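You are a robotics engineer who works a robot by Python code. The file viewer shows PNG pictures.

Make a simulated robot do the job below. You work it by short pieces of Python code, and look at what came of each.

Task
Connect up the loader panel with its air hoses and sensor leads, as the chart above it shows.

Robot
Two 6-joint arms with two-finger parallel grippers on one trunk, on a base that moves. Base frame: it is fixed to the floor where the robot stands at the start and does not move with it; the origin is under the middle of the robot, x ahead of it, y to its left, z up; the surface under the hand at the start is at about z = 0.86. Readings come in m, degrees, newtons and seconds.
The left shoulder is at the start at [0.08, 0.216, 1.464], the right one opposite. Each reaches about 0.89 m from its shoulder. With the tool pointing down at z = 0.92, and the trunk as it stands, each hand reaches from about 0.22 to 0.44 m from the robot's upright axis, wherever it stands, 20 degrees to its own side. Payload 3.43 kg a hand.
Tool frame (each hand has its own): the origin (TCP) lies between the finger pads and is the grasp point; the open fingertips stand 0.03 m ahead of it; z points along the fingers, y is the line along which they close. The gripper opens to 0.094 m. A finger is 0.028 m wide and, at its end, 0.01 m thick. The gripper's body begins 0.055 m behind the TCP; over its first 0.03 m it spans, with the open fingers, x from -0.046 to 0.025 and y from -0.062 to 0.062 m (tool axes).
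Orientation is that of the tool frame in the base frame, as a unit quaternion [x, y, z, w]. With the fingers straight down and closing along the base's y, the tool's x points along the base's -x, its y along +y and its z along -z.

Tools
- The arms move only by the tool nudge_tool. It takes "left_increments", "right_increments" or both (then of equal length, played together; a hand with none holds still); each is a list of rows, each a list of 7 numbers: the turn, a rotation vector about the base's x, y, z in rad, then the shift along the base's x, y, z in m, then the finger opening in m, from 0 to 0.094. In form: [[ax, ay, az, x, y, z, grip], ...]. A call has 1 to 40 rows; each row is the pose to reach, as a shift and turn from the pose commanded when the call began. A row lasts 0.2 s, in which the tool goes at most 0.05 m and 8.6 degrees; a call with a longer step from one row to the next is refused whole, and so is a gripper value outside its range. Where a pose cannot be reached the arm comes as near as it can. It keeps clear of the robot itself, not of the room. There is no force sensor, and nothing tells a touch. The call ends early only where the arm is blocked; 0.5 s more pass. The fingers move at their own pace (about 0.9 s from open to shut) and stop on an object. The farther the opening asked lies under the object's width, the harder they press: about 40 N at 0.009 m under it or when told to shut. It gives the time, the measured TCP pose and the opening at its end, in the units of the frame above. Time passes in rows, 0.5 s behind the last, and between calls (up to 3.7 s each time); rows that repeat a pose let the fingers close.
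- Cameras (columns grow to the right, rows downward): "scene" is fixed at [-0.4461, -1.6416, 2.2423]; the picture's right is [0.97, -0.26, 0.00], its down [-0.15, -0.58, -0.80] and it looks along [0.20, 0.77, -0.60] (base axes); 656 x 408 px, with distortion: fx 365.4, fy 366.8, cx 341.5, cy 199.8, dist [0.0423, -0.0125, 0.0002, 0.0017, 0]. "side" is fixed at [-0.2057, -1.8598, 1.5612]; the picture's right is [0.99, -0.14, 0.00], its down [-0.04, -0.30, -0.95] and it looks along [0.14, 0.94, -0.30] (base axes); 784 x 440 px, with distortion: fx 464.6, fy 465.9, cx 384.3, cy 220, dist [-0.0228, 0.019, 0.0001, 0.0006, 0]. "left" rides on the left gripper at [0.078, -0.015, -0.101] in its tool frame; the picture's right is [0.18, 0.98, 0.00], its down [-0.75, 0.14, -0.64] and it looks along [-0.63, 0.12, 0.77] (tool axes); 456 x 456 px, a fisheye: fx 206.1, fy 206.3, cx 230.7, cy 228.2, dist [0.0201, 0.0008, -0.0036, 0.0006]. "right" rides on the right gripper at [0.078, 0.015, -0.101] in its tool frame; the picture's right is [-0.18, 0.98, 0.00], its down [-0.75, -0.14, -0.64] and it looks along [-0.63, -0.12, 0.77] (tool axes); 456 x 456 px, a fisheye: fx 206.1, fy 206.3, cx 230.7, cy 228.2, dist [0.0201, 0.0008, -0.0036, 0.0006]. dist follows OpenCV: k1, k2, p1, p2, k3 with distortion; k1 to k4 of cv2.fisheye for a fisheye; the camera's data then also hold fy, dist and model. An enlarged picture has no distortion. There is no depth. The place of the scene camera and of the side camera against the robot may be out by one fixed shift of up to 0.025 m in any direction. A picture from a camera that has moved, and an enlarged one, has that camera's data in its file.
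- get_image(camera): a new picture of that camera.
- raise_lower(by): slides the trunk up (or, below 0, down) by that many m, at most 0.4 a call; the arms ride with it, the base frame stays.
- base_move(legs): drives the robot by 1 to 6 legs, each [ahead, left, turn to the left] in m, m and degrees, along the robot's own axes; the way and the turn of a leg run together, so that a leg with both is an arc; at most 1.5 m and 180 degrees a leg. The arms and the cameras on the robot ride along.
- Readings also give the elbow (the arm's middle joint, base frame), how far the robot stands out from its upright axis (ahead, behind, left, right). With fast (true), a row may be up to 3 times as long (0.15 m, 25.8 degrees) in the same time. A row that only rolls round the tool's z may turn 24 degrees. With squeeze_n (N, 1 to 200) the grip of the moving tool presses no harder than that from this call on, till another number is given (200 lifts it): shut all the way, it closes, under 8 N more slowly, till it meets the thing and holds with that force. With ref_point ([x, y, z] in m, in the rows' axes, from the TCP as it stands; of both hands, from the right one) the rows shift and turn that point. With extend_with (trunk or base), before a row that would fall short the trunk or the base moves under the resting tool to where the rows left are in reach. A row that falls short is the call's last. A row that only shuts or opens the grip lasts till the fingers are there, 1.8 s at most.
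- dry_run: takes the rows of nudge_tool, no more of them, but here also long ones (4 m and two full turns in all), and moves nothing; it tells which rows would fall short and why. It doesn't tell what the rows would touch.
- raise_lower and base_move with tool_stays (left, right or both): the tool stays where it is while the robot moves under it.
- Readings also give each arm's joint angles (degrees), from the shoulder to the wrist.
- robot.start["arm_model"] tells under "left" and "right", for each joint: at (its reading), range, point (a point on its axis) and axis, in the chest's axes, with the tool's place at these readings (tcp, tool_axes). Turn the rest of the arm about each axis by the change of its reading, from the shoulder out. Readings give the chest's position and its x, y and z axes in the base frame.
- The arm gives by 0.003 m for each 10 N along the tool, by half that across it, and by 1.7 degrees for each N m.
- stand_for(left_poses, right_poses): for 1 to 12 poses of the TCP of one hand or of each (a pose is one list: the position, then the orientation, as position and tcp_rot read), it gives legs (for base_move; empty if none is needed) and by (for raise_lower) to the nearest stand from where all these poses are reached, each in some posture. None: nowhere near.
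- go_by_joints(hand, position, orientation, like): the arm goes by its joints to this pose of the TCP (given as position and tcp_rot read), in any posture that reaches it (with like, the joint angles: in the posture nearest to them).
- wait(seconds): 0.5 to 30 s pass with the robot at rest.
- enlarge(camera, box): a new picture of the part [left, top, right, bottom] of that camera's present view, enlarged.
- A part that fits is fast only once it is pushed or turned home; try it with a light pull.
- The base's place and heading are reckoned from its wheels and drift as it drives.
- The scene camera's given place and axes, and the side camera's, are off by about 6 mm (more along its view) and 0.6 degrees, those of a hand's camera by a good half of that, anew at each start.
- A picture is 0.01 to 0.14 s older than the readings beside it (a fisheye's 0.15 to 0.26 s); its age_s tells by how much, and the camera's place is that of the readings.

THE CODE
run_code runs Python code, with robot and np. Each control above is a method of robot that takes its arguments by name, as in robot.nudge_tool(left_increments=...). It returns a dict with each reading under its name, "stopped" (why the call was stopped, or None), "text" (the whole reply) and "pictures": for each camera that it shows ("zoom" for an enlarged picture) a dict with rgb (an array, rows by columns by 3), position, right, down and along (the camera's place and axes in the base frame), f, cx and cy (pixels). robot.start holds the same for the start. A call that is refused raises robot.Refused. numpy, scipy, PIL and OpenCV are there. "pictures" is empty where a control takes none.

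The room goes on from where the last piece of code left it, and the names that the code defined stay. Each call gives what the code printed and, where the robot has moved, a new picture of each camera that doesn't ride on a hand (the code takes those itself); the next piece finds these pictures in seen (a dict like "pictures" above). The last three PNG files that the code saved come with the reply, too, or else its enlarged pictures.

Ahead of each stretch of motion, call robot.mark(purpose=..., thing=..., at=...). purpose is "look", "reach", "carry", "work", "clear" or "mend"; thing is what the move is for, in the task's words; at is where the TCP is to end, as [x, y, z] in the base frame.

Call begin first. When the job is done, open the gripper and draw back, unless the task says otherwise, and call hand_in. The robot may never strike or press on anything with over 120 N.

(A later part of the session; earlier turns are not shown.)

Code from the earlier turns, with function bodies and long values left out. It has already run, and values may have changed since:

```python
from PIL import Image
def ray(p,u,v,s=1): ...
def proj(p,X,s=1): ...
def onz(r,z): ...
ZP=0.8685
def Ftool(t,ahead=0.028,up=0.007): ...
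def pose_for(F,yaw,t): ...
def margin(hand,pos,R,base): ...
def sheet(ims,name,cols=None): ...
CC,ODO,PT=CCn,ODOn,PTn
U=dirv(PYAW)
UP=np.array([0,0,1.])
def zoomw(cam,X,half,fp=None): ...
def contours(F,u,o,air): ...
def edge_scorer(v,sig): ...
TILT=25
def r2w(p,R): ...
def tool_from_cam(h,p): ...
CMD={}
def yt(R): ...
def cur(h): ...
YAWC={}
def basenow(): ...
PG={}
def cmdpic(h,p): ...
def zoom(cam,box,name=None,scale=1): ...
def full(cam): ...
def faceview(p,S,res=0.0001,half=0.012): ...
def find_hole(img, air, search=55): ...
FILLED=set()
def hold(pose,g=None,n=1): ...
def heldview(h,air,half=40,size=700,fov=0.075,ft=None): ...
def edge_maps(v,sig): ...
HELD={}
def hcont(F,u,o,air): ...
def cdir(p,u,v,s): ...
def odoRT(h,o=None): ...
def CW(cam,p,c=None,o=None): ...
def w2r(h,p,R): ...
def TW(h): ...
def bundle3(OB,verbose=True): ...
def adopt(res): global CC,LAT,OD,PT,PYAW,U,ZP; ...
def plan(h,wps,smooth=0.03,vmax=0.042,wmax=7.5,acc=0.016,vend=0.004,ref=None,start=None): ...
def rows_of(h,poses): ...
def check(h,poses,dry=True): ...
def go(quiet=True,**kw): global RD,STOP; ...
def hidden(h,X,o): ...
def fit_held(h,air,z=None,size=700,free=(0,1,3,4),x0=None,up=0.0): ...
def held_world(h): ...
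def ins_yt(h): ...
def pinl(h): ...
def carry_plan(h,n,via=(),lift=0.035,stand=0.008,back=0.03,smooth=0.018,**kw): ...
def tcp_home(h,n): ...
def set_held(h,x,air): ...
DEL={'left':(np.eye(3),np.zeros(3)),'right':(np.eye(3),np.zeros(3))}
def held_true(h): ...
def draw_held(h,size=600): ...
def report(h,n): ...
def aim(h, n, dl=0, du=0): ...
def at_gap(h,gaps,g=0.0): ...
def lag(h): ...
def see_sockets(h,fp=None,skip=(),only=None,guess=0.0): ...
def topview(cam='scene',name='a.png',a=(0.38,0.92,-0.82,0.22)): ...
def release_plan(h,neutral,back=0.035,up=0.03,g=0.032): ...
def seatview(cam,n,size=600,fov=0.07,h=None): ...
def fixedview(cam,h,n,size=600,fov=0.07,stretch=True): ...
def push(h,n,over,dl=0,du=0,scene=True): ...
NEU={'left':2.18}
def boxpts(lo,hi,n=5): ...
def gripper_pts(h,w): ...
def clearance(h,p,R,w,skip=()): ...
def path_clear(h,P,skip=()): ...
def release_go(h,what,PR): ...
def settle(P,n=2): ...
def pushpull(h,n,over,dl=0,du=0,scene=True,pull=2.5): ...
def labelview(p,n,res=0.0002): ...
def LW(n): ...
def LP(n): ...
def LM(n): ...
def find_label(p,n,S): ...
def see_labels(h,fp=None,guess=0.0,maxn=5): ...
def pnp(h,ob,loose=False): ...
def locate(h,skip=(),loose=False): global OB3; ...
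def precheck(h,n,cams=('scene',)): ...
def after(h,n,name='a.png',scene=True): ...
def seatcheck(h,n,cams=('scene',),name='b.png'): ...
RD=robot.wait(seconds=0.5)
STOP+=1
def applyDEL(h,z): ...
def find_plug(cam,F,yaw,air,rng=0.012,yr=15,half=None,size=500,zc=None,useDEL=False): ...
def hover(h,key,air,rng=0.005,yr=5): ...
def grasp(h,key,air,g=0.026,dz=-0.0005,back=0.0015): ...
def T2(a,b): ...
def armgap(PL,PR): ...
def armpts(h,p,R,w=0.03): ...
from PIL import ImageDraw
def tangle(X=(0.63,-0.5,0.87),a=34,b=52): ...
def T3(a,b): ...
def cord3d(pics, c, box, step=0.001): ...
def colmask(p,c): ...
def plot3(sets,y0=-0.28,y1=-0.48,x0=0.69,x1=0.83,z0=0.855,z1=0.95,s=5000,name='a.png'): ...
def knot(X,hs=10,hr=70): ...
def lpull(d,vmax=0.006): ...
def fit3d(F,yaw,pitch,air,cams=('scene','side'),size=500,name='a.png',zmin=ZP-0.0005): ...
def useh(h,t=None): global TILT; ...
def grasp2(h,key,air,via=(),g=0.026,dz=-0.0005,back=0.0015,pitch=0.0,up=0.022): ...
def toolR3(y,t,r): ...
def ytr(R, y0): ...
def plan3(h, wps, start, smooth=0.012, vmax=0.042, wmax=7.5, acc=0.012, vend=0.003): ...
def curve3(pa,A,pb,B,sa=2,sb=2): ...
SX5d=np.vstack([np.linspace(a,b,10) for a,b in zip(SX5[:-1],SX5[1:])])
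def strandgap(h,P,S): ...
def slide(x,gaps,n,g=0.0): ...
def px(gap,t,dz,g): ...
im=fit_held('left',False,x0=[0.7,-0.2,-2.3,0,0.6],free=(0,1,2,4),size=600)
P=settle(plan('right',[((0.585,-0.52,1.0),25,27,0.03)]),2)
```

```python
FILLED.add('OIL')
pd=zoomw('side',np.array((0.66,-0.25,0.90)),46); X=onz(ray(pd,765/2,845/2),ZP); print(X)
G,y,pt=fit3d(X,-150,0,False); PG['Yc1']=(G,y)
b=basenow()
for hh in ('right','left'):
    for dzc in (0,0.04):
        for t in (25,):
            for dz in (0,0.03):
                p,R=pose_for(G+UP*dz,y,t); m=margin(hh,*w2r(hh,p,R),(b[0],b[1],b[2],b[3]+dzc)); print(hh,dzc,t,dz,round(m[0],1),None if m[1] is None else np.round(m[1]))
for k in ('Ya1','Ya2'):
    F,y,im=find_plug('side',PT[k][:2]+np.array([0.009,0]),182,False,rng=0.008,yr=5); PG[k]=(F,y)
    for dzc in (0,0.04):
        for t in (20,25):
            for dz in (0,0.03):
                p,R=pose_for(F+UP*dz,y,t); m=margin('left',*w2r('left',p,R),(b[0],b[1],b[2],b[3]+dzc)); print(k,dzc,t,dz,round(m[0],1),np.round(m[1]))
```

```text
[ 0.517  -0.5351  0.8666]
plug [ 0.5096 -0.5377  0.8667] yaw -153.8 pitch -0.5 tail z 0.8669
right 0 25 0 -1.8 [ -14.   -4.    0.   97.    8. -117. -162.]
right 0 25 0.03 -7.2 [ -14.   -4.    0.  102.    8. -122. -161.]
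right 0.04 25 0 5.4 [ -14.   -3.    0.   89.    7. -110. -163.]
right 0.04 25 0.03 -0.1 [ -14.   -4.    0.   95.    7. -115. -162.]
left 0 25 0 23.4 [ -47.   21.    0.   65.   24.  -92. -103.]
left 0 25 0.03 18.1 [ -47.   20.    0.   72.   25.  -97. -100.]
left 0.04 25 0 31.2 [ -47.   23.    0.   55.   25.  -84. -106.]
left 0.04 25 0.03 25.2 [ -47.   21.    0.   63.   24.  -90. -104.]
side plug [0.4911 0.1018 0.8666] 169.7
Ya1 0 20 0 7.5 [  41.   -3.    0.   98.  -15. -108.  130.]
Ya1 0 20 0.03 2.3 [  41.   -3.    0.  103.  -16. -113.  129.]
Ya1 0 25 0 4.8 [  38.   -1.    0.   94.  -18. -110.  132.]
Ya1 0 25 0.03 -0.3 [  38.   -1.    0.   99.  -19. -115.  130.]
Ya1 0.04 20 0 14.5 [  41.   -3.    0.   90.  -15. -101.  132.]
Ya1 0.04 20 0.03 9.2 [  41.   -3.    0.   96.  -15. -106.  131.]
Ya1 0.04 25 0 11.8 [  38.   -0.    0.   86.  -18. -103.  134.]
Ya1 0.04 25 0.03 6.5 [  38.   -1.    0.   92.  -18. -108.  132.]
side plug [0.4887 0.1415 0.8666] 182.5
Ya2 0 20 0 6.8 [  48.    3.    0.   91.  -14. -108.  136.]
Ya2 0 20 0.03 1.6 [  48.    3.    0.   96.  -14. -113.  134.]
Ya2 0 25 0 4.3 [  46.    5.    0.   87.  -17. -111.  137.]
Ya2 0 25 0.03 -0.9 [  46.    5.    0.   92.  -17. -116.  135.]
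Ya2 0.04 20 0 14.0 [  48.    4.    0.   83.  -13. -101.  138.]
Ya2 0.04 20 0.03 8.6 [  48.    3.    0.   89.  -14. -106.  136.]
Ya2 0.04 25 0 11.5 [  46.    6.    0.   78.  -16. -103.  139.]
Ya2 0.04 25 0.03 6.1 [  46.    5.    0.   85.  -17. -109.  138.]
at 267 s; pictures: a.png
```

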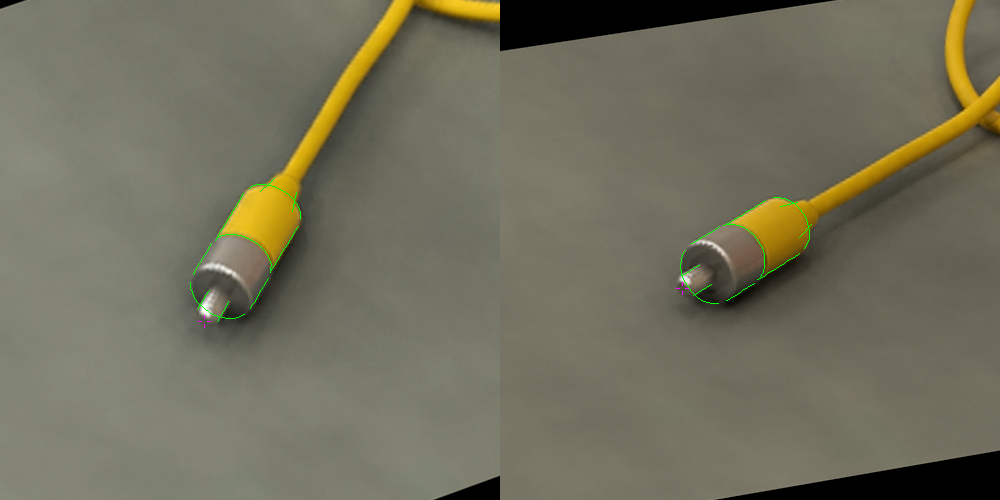

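```python
h='left'; useh(h,25)
a=at_gap(h,[NEU[h]]); PL=a+hold(a[0],0.03); y0,t0=yt(a[0][1]); Fh=a[0][0]+a[0][1]@Ftool(TILT)
PL+=plan(h,[(Fh-U*0.035+UP*0.025,y0,t0,0.03),((0.765,-0.355,0.975),10,26,0.03)],start=PL[-1],acc=0.012,smooth=0.015)
assert check(h,PL); path_clear(h,PL,skip=('OIL',)); armgap(PL,[TW('right')])
release_go(h,'sensor lead plug in OIL',PL)
sheet([seatview(c,'OIL',500) for c in ('side','scene')],'c.png')
for hh in ('left','right'): print(hh); locate(hh); print(np.round((DEL[hh][0]@TW(hh)[0]+DEL[hh][1]-TW(hh)[0])*1000,2), np.round((np.array(RD[hh+'_position'])-CMD[hh][0])*1000,1))
old=RD
robot.mark(purpose='reach',thing='free plugs that point toward the robot (for X1 and HATCH)',at=pose_for(*PG['Yc1'],25)[0].tolist())
RD=robot.raise_lower(by=0.04); STOP+=1; print(RD['stopped'],RD['chest position'],old['chest position'])
for hh in ('left','right'):
    print(hh,'moved',np.round((np.array(RD[hh+'_position'])-old[hh+'_position'])*1000,1)); CMD[hh]=(CMD[hh][0]+np.array([0,0,0.04]),CMD[hh][1])
    locate(hh); print(np.round((DEL[hh][0]@TW(hh)[0]+DEL[hh][1]-TW(hh)[0])*1000,2), np.round((np.array(RD[hh+'_position'])-CMD[hh][0])*1000,1))
```

```text
left 9 rows; least joint margin 24.1 at row 8 [-34.  12.   0.  97. -19. -91.  45.]
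every row is in reach
clear mm: {'low': (np.float64(3.7), 1), 'up': (np.float64(13.0), 0), 'X3': (np.float64(10.5), 0)}
least gap between arms mm 78 at row 8
left t 269.8 err mm [-0.9  1.3  0.3] deg [-0.13  0.12 -0.09] width 0.0302 q [-33.8, 12.1, 0.0, 97.0, -18.8, -91.0, 44.5] chest z 1.4623 stopped None
left
  sockets used: ['X4', 'HATCH']
  labels used: ['HATCH', 'DRAWER', 'RING', 'CS']
pnp deg [-0.19  0.1  -0.31] mm along,left,up [ 0.76 -1.12  0.16] res [1.2 0.1 0.9 1.  1.  0.5]
[ 0.67 -1.18  0.16] [-0.9  1.3  0.3]
right
  sockets used: []
  labels used: ['GUARD']
pnp deg [0.02 0.02 0.06] mm along,left,up [ 0.01  0.28 -0.11] res [0.1]
[ 0.03  0.28 -0.11] [-0.3 -0.2  0.4]
None [0.2213, -0.3236, 1.5025] [0.2207, -0.3248, 1.4623]
left moved [ 2.5 -0.5 38.7]
  sockets used: ['X4', 'HATCH']
  labels used: ['X4', 'OIL', 'DRAWER', 'RING']
pnp deg [-0.14  0.3  -0.14] mm along,left,up [-0.13  0.17 -0.24] res [0.6 0.5 2.2 0.5 1.2 1.4]
[-0.12  0.18 -0.24] [ 1.6  0.8 -1. ]
right moved [ 1.8  0.8 40.4]
  sockets used: []
  labels used: ['GUARD']
pnp deg [0.04 0.05 0.05] mm along,left,up [-0.06  0.24 -0.24] res [0.1]
[-0.04  0.25 -0.24] [1.5 0.6 0.8]
at 271 s; pictures: scene, side, c.png
```

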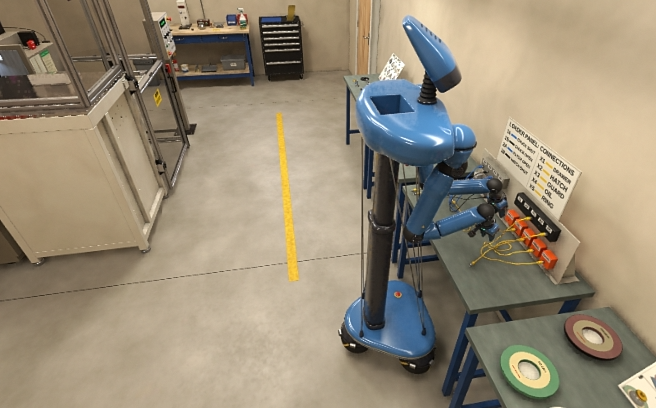

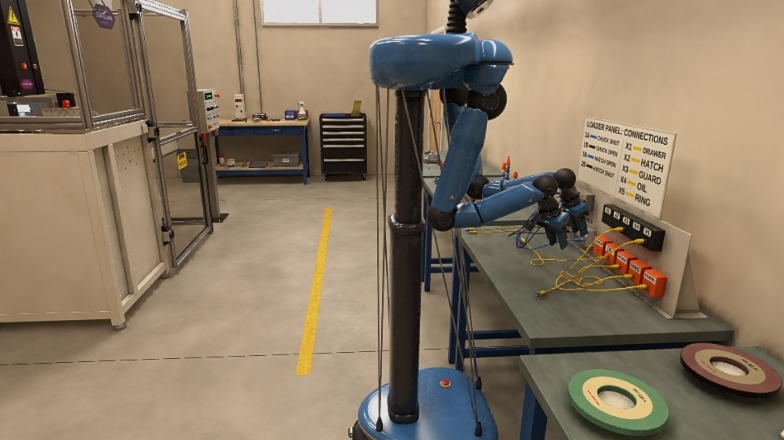

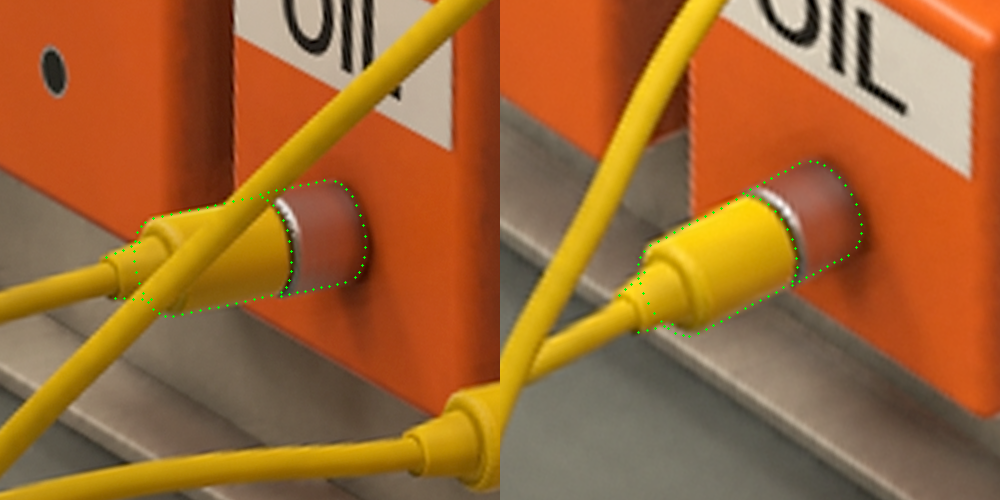

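```python
F,y=PG['Yc1']; F=np.array([F[0],F[1],ZP]); PG['Yc1']=(F,y)
useh('right',25)
PR=settle(plan('right',[((0.54,-0.55,0.955),-75,20,0.03),((0.518,-0.545,0.905),-130,18,0.03),(F+UP*0.025,y,20,0.03)],smooth=0.015),2)
useh('left',25); Fa=np.array([0.487,0.147,ZP]); PG['Ya2']=(Fa,182.0)
PL=settle(plan('left',[((0.66,-0.17,1.02),55,27,0.03),((0.555,0.06,0.955),130,22,0.03),((0.50,0.135,0.915),168,20,0.03),(Fa+UP*0.035,182,21,0.03)],smooth=0.025),2)
okr=check('right',PR); okl=check('left',PL); armgap(PL,PR); path_clear('left',PL)
print(np.round([margin('right',*w2r('right',x[0],x[1]),basenow())[0] for x in PR],1))
if okr and okl:
    robot.mark(purpose='reach',thing='free plug of the DRAWER lead (for X1); left hand: last sensor lead',at=pose_for(F,y,25)[0].tolist())
    go(left=PL,right=PR)
    useh('left'); hover('left','Ya2',False,rng=0.006); Image.open('a.png').save('b.png')
    useh('right'); hover('right','Yc1',False)
```

```text
right 29 rows; least joint margin 3.9 at row 26 [ -13.   -6.    0.   98.    6. -111. -161.]
every row is in reach
left 28 rows; least joint margin 3.3 at row 12 [  -2.   -8.    0.  115.  -25. -112.   97.]
every row is in reach
least gap between arms mm 78 at row 0
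clear mm: {}
[ 9.7  9.6  9.7 10.3 11.1 12.2 13.5 15.1 16.8 18.7 19.  16.7 14.6 12.7 11.1  9.6  8.3  7.3  6.6  6.1  5.9  5.8  5.1  4.5  4.2  4.   3.9  3.9  3.9]
left t 276.8 err mm [0.  1.4 0.6] deg [-0.11  0.09  0.28] width 0.0302 q [48.3, 3.8, 0.0, 88.6, -14.5, -107.9, 135.5] chest z 1.5025 stopped None
right t 276.8 err mm [0.1 0.3 2.2] deg [ 0.06 -0.23  0.14] width 0.0305 q [-12.9, -6.3, 0.0, 98.5, -6.3, -111.1, 161.1] chest z 1.5025 stopped None
  sockets used: []
  labels used: []
no landmarks seen
left plug [0.4789 0.1472 0.8666] 183.6
moved by [-8.1  0.2  0. ] 1.6
  sockets used: []
  labels used: []
no landmarks seen
right plug [ 0.5112 -0.5361  0.8666] -154.1
moved by [1.6 1.6 0. ] -0.3
at 277 s; pictures: scene, side, b.png, a.png
```

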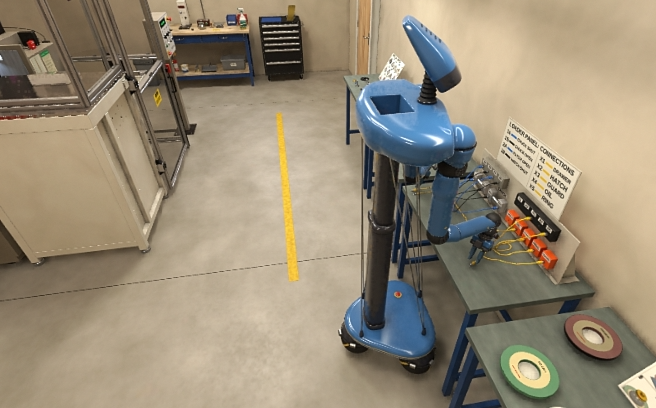

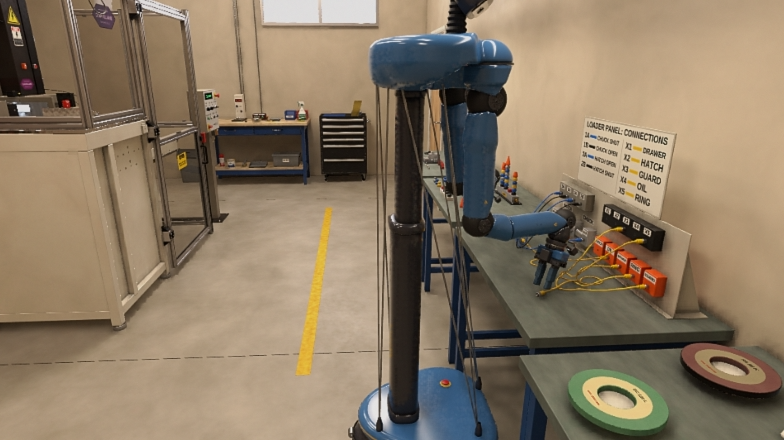

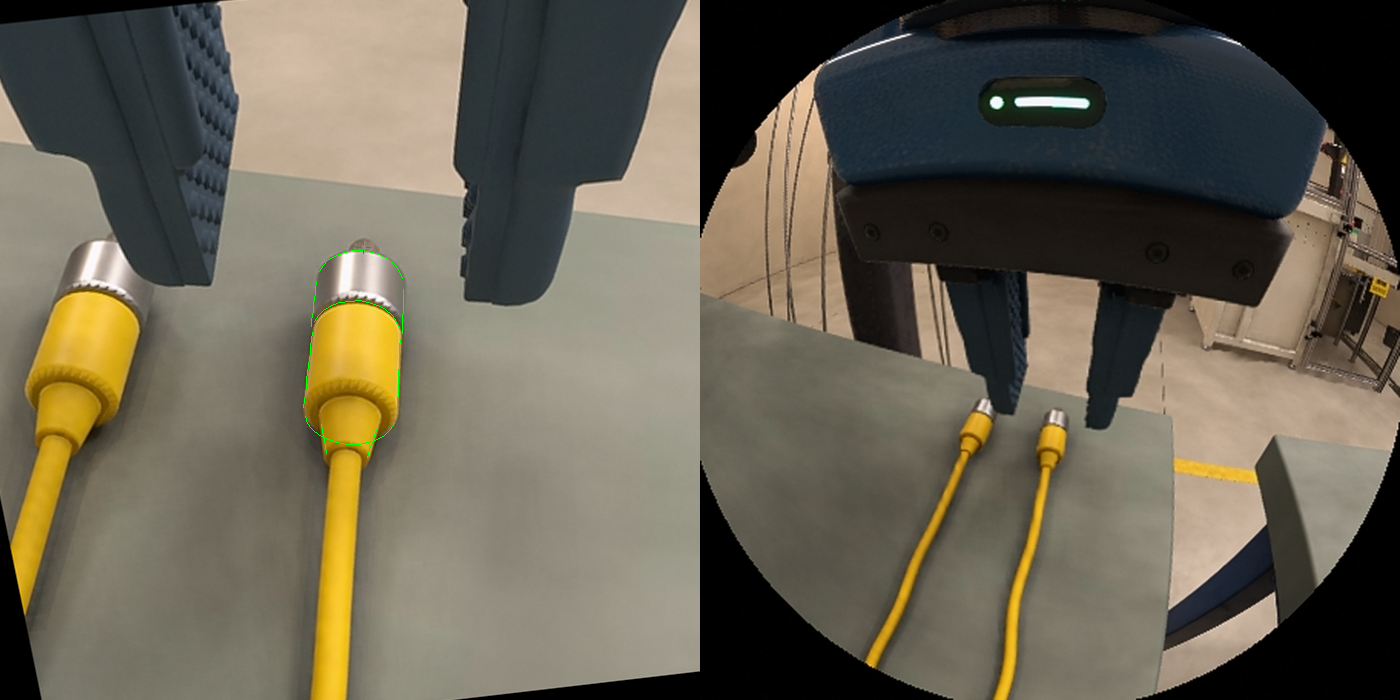

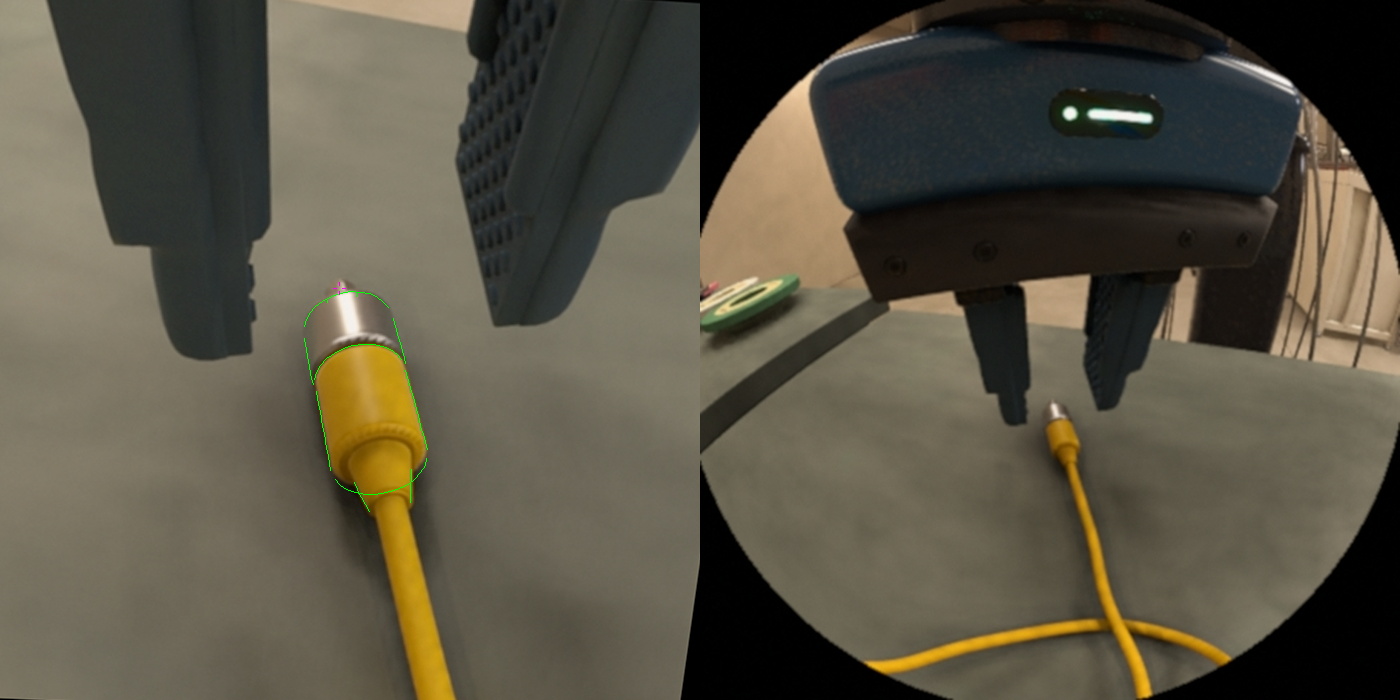

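```python
import inspect
topview('scene','a.png')
sheet([Image.fromarray(np.rot90(full(h)['rgb'],2)).resize((800,800),Image.LANCZOS) for h in ('left','right')],'b.png')
Image.fromarray(full('scene')['rgb']).resize((1312,816),Image.LANCZOS).save('c.png')
```

```text
at 277 s; pictures: a.png, b.png, c.png
```

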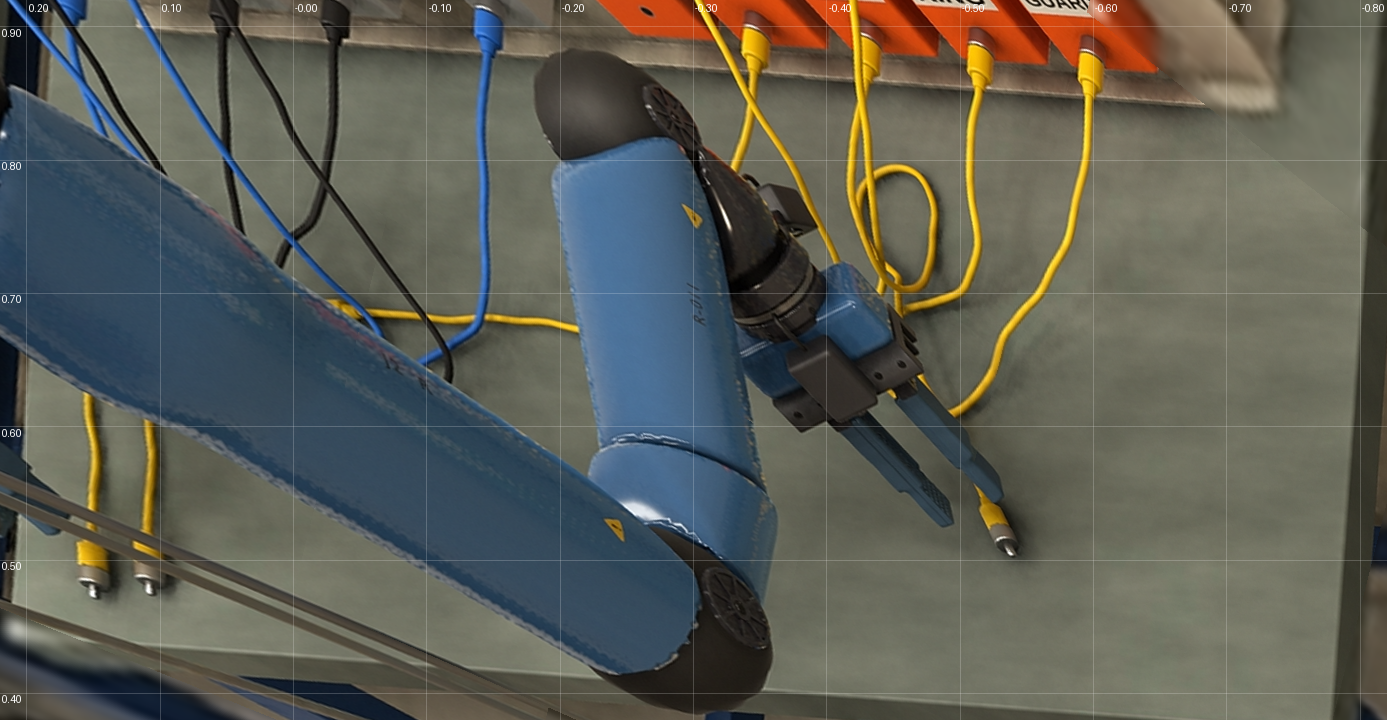

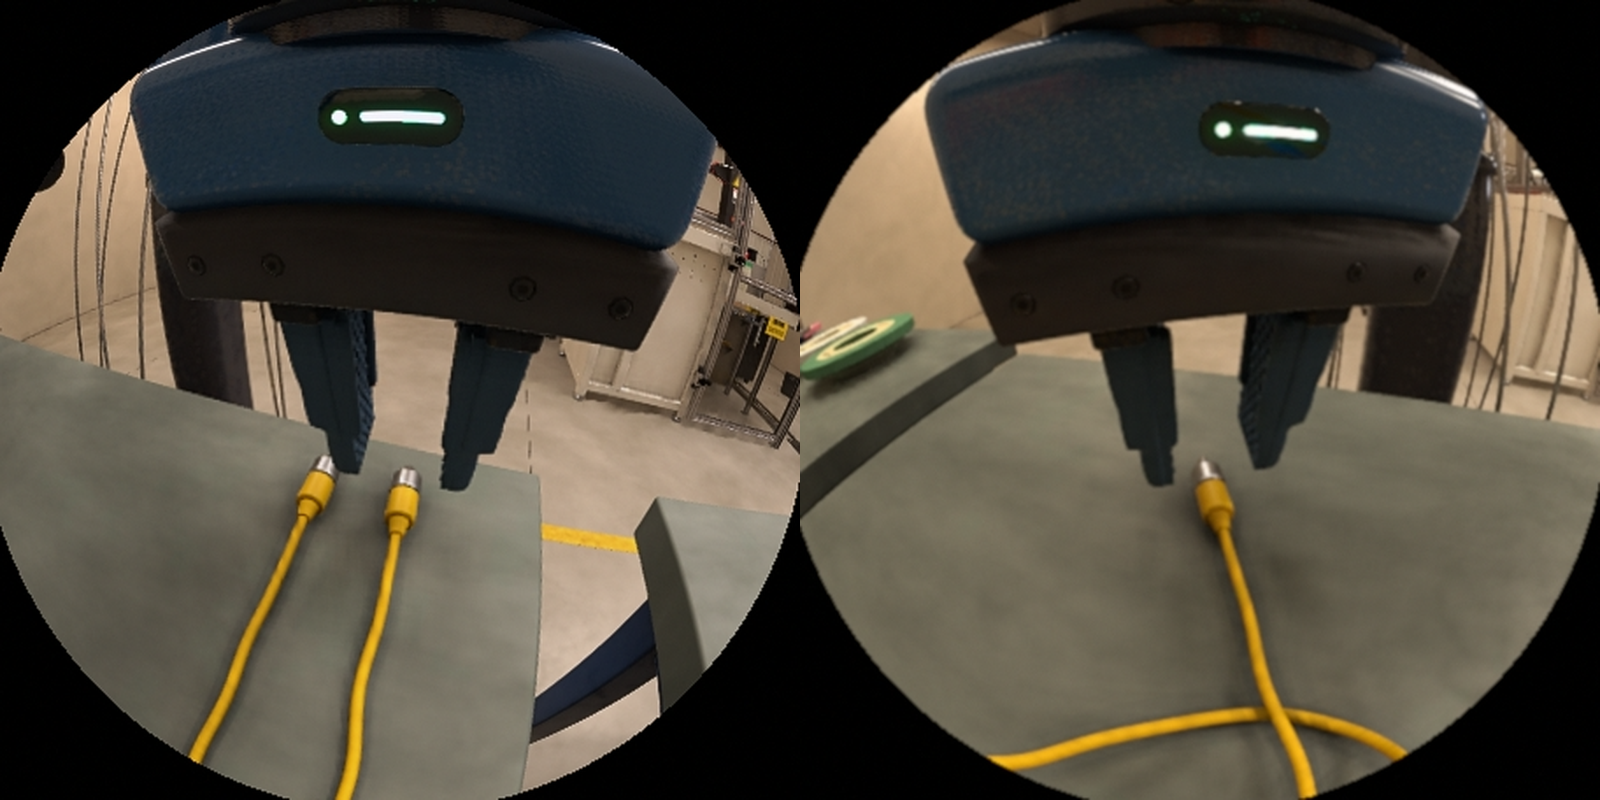

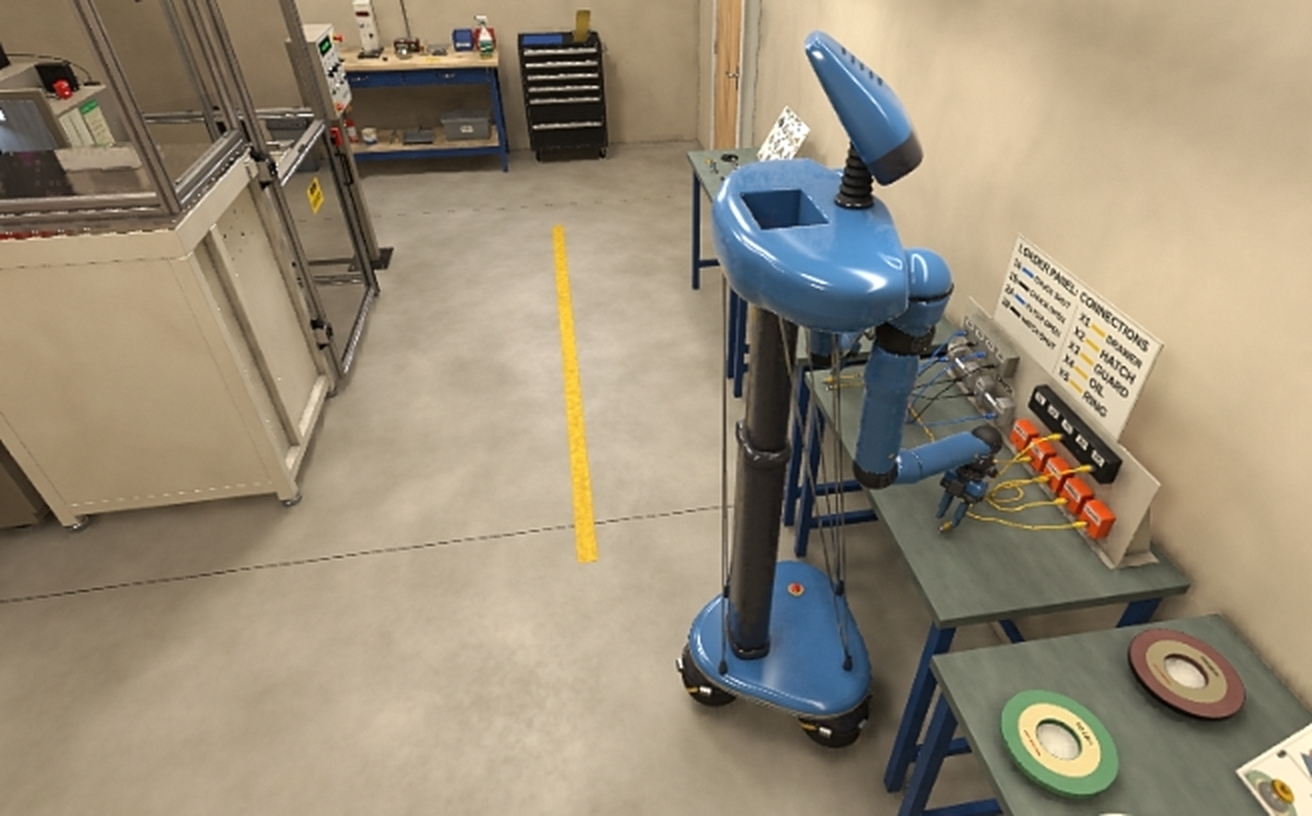

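```python
useh('right',25)
F,y=PG['Yc1']; print(F,y,YAWC)
robot.mark(purpose='reach',thing='free plug of the DRAWER sensor lead',at=pose_for(F,y,25)[0].tolist())
grasp('right','Yc1',False,g=0.03,dz=-0.0006,back=0.001)
```

```text
[ 0.5112 -0.5361  0.8666] -154.12752556164213 {'left': np.float64(182.0), 'right': np.float64(-153.8022657084353)}
right t 278.8 err mm [0.5 0.9 1.4] deg [-0.09 -0.    0.12] width 0.0126 q [-14.3, -2.2, 0.0, 87.9, -7.1, -109.7, 163.2] chest z 1.5025 stopped None
  sockets used: []
  labels used: []
no landmarks seen
up by landmarks 0.6
held right along,left,up mm, yaw,pitch deg [ 3.02  0.01  0.1  -0.28  0.  ] score 2.653
held right along,left,up mm, yaw,pitch deg [3.09 0.02 0.1  0.   0.6 ] score 2.645
at 279 s; pictures: scene, side, a.png
```

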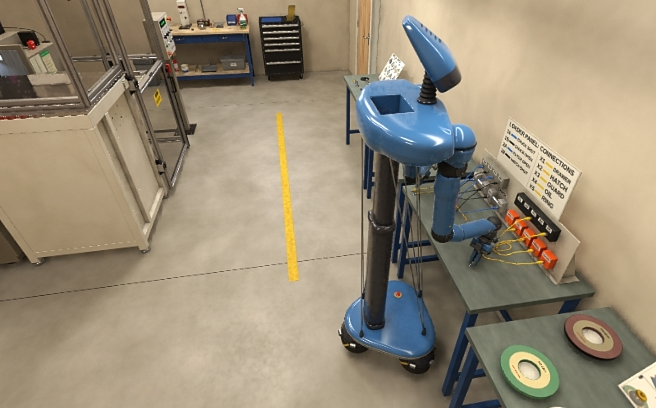

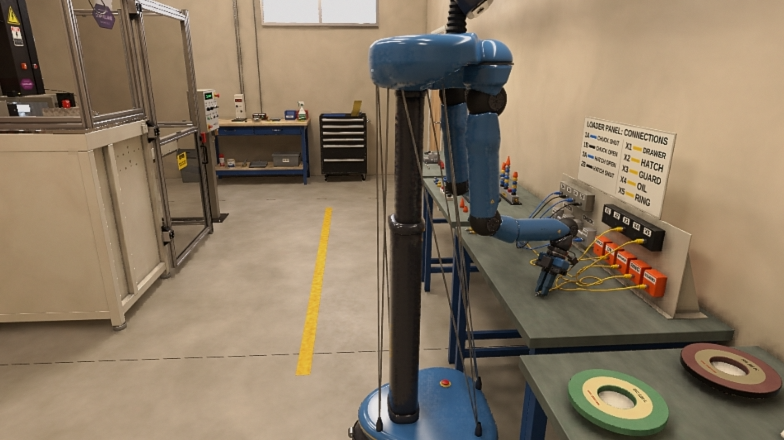

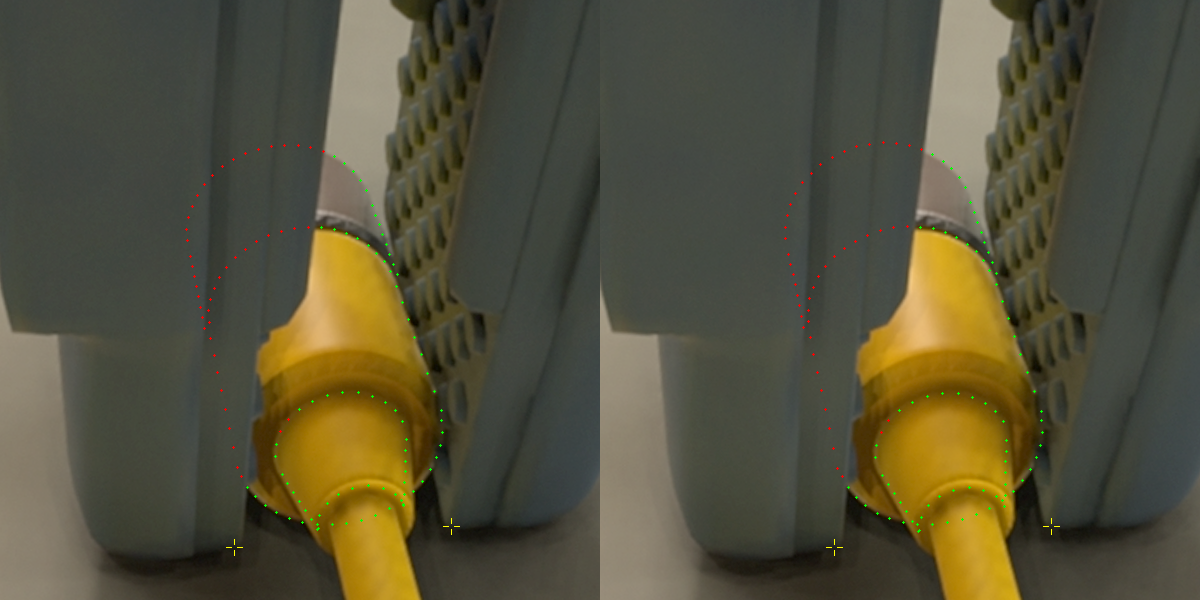

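```python
set_held('right',[2.8,-0.1,-0.2,0,0.6],False)
for via in ([((0.52,-0.55,0.90),-140,21),((0.58,-0.55,0.98),-90),((0.67,-0.47,1.06),-35),((0.75,-0.37,1.075),-8)],
            [((0.53,-0.54,0.93),-125,22),((0.59,-0.52,0.99),-80),((0.67,-0.45,1.055),-35),((0.75,-0.37,1.072),-8)]):
    P=carry_plan('right','X1',via=via,lift=0.02,back=0.025,smooth=0.018,acc=0.011,vend=0.002)
    check('right',P); path_clear('right',P)
    print([round(margin('right',*w2r('right',x[0],x[1]),basenow())[0]) for x in P])
    PL=[TW('left')+(0.03,182.)]
    armgap(PL,P)
tangle((0.68,-0.46,0.9),38,56)
```

```text
right 27 rows; least joint margin 0.7 at row 7 [ -21.   -5.    0.  106.   20. -114. -122.]
every row is in reach
clear mm: {'up': (np.float64(22.4), 26)}
[4, 2, 3, 3, 2, 2, 1, 1, 1, 1, 2, 2, 3, 4, 5, 6, 7, 7, 8, 10, 12, 14, 17, 19, 21, 22, 22]
least gap between arms mm 264 at row 19
right 27 rows; least joint margin -0.5 at row 7 [ -24.   -5.    0.  107.   19. -116. -124.]
every row is in reach
clear mm: {'up': (np.float64(22.4), 26)}
[4, 2, 1, 0, 0, 0, 0, -1, 0, 0, 1, 2, 3, 3, 4, 5, 6, 7, 9, 11, 12, 14, 17, 19, 21, 22, 22]
least gap between arms mm 254 at row 17
at 279 s; pictures: scene, side, a.png, b.png
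```

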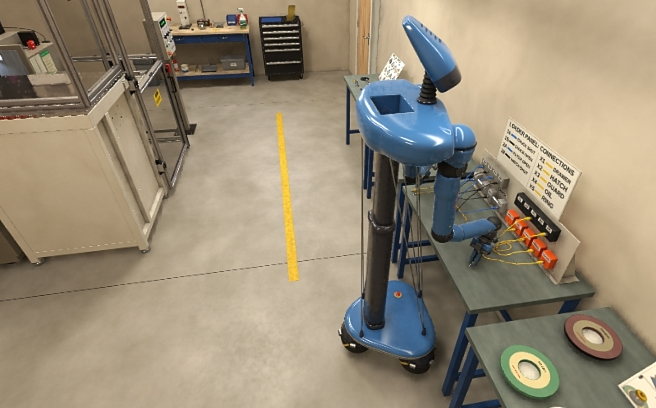

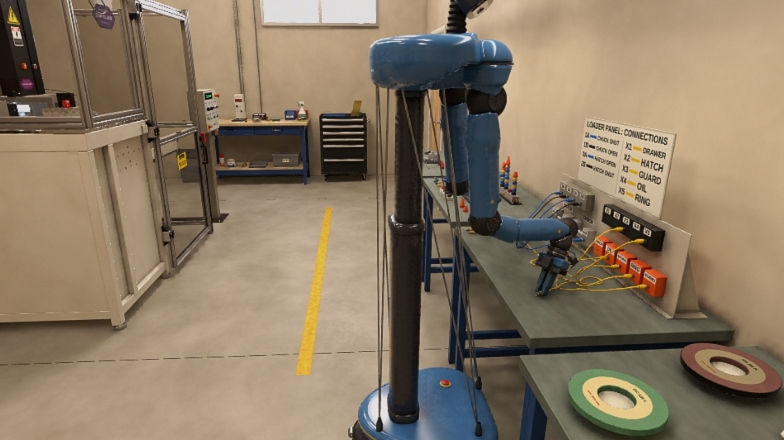

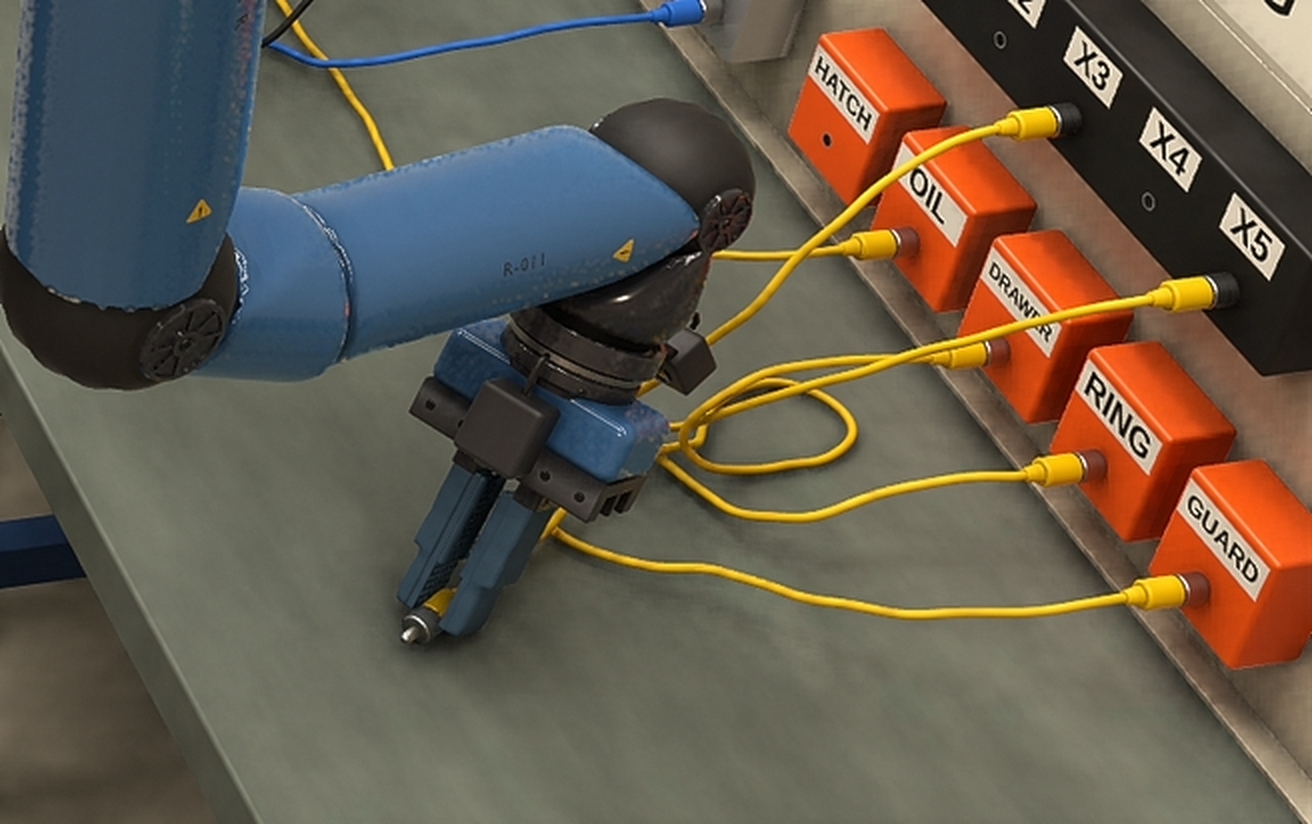

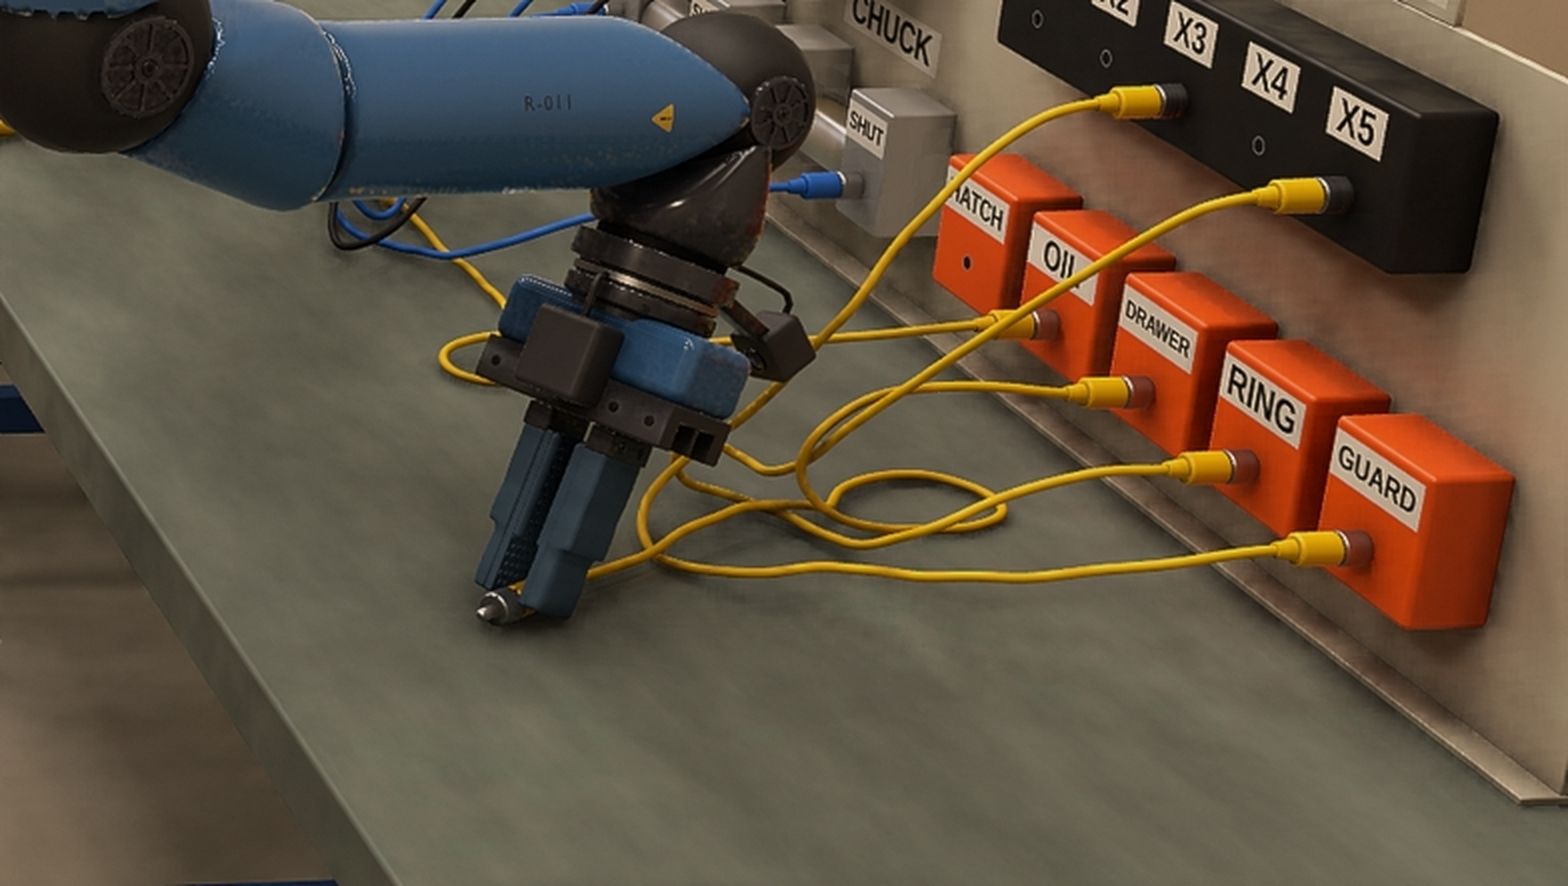

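```python
for via in ([((0.53,-0.55,0.895),-130,19),((0.585,-0.55,0.935),-80,22),((0.67,-0.48,1.035),-32),((0.745,-0.38,1.072),-8)],
            [((0.54,-0.555,0.895),-130,18),((0.60,-0.55,0.94),-80,22),((0.675,-0.48,1.04),-30),((0.745,-0.38,1.072),-8)]):
    P=carry_plan('right','X1',via=via,lift=0.012,back=0.025,smooth=0.018,acc=0.011,vend=0.002)
    check('right',P); path_clear('right',P)
    print([round(margin('right',*w2r('right',x[0],x[1]),basenow())[0]) for x in P])
    print([round((x[0]+x[1]@HELD['right'][0])[2],3) for x in P])
SX3=np.array([[0.80,-0.474,1.064],[0.77,-0.468,1.052],[0.74,-0.46,1.02],[0.71,-0.452,0.98],[0.68,-0.445,0.945],[0.65,-0.44,0.915],[0.62,-0.44,0.885],[0.60,-0.47,0.865]])
from scipy.interpolate import interp1d
SX3d=interp1d(np.arange(len(SX3)),SX3,axis=0)(np.linspace(0,len(SX3)-1,80))
strandgap('right',P,SX3d); strandgap('right',P,SX5d)
z=zoomw('side',np.array((0.68,-0.46,0.95)),56); z2=zoomw('scene',np.array((0.68,-0.46,0.95)),38)
ims=[]
for zz in (z,z2):
    im=Image.fromarray(zz['rgb']); d=ImageDraw.Draw(im)
    for q in proj(zz,SX3): d.ellipse([q[0]-2,q[1]-2,q[0]+2,q[1]+2],fill=(0,255,0))
    ims.append(im.resize((880,520)))
sheet(ims,'a.png')
```

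```text
right 27 rows; least joint margin 3.8 at row 1 [ -14.   -3.    0.   92.    8. -111. -159.]
every row is in reach
clear mm: {'up': (np.float64(22.4), 26)}
[4, 4, 4, 6, 7, 7, 8, 8, 9, 10, 11, 13, 13, 13, 13, 13, 13, 13, 14, 14, 14, 15, 17, 19, 21, 22, 22]
[np.float64(0.873), np.float64(0.88), np.float64(0.884), np.float64(0.889), np.float64(0.894), np.float64(0.9), np.float64(0.906), np.float64(0.911), np.float64(0.917), np.float64(0.923), np.float64(0.929), np.float64(0.936), np.float64(0.949), np.float64(0.965), np.float64(0.98), np.float64(0.995), np.float64(1.01), np.float64(1.025), np.float64(1.039), np.float64(1.05), np.float64(1.061), np.float64(1.07), np.float64(1.069), np.float64(1.066), np.float64(1.065), np.float64(1.065), np.float64(1.065)]
right 27 rows; least joint margin 4.0 at row 1 [ -14.   -3.    0.   92.    8. -111. -159.]
every row is in reach
clear mm: {'up': (np.float64(22.4), 26)}
[4, 4, 5, 6, 8, 8, 8, 8, 9, 10, 11, 12, 12, 12, 13, 13, 13, 13, 13, 13, 14, 15, 17, 19, 21, 22, 22]
[np.float64(0.873), np.float64(0.88), np.float64(0.884), np.float64(0.889), np.float64(0.894), np.float64(0.9), np.float64(0.907), np.float64(0.913), np.float64(0.92), np.float64(0.927), np.float64(0.933), np.float64(0.941), np.float64(0.954), np.float64(0.969), np.float64(0.983), np.float64(0.998), np.float64(1.012), np.float64(1.027), np.float64(1.041), np.float64(1.052), np.float64(1.062), np.float64(1.07), np.float64(1.069), np.float64(1.066), np.float64(1.065), np.float64(1.065), np.float64(1.065)]
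strand gap mm [19. 21. 26. 28. 29. 35. 47. 61. 74. 74. 73. 76. 78. 74. 70. 69. 68. 65. 62. 61. 63. 77. 86. 93. 95. 95. 96.]
strand gap mm [ 28.  31.  37.  48.  62.  77.  86.  84.  86.  89.  93.  91.  88.  84.  80.  80.  85.  93.  99. 110. 133. 154. 164. 173. 180. 183. 185.]
at 279 s; pictures: scene, side, a.png
```

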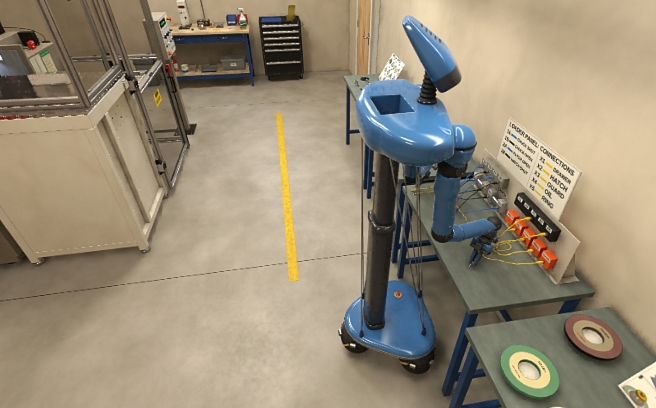

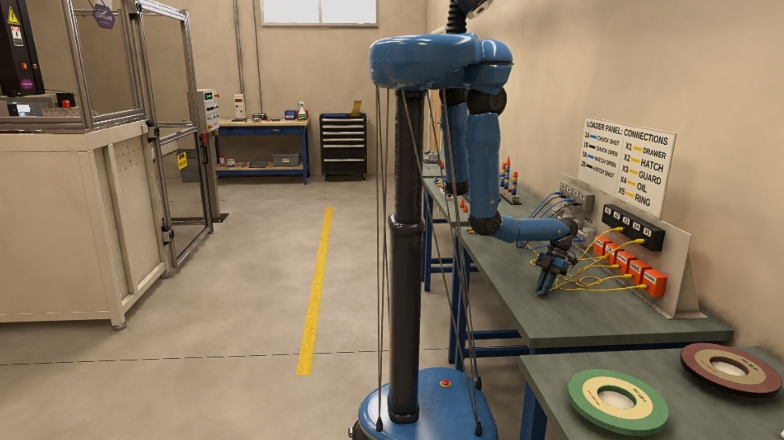

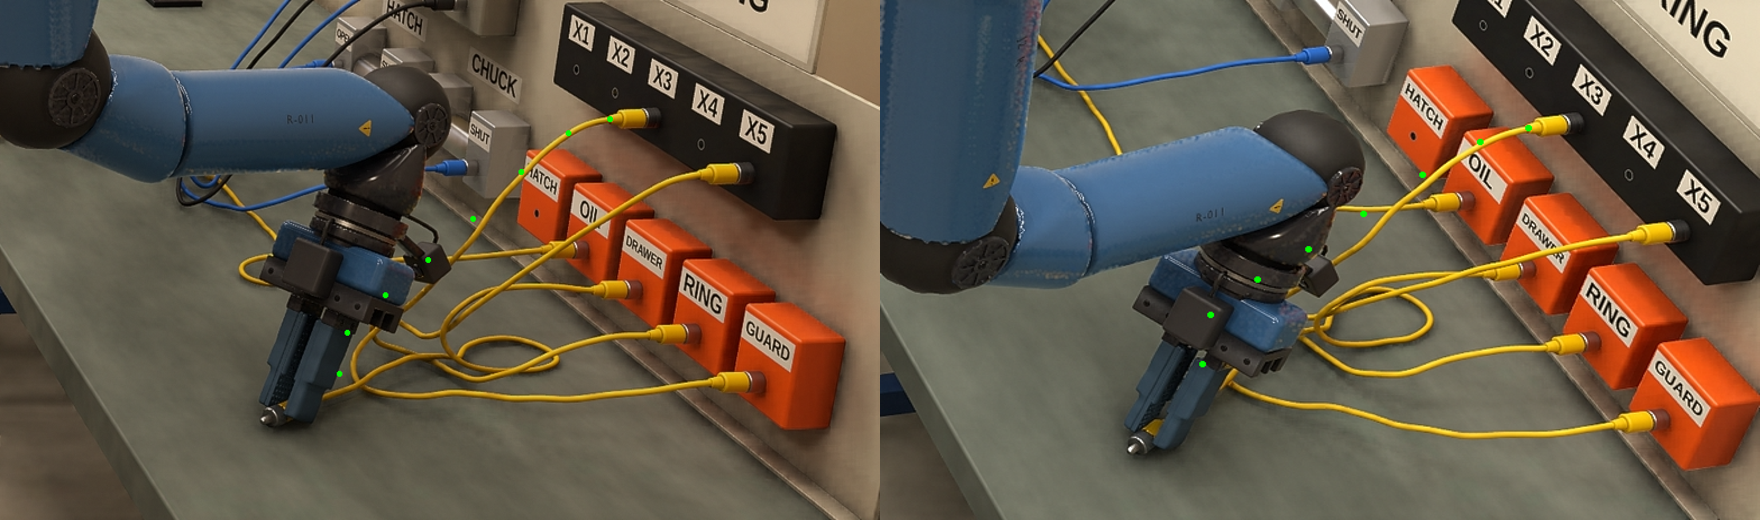

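```python
robot.mark(purpose='carry',thing='DRAWER sensor lead to socket X1',at=tcp_home('right','X1'))
go(right=settle(P,1))
precheck('right','X1',('scene','side'))
Image.fromarray(zoomw('side',np.array((0.72,-0.46,0.95)),56)['rgb']).resize((1568,886),Image.LANCZOS).save('b.png')
```

```text
right t 284.7 err mm [ 0.7 -0.5  1.1] deg [-0.19 -0.08 -0.18] width 0.0125 q [-28.7, 21.8, 0.0, 92.8, -11.6, -92.7, 26.0] chest z 1.5025 stopped None
reading minus command along,left,up [ 0.7 -0.4  1.1]
  sockets used: ['X2', 'X4', 'HATCH']
  labels used: ['X3', '2B', 'X4']
pnp deg [-0.11  0.02 -0.02] mm along,left,up [-0.36 -0.22  1.57] res [1.  0.3 0.9 0.3 0.8 0.1]
tip vs X1 along,left,up mm [-8.37 -0.28  1.56] axis yaw,pitch [-0.02 -0.01]
at 285 s; pictures: scene, side, a.png, b.png
```

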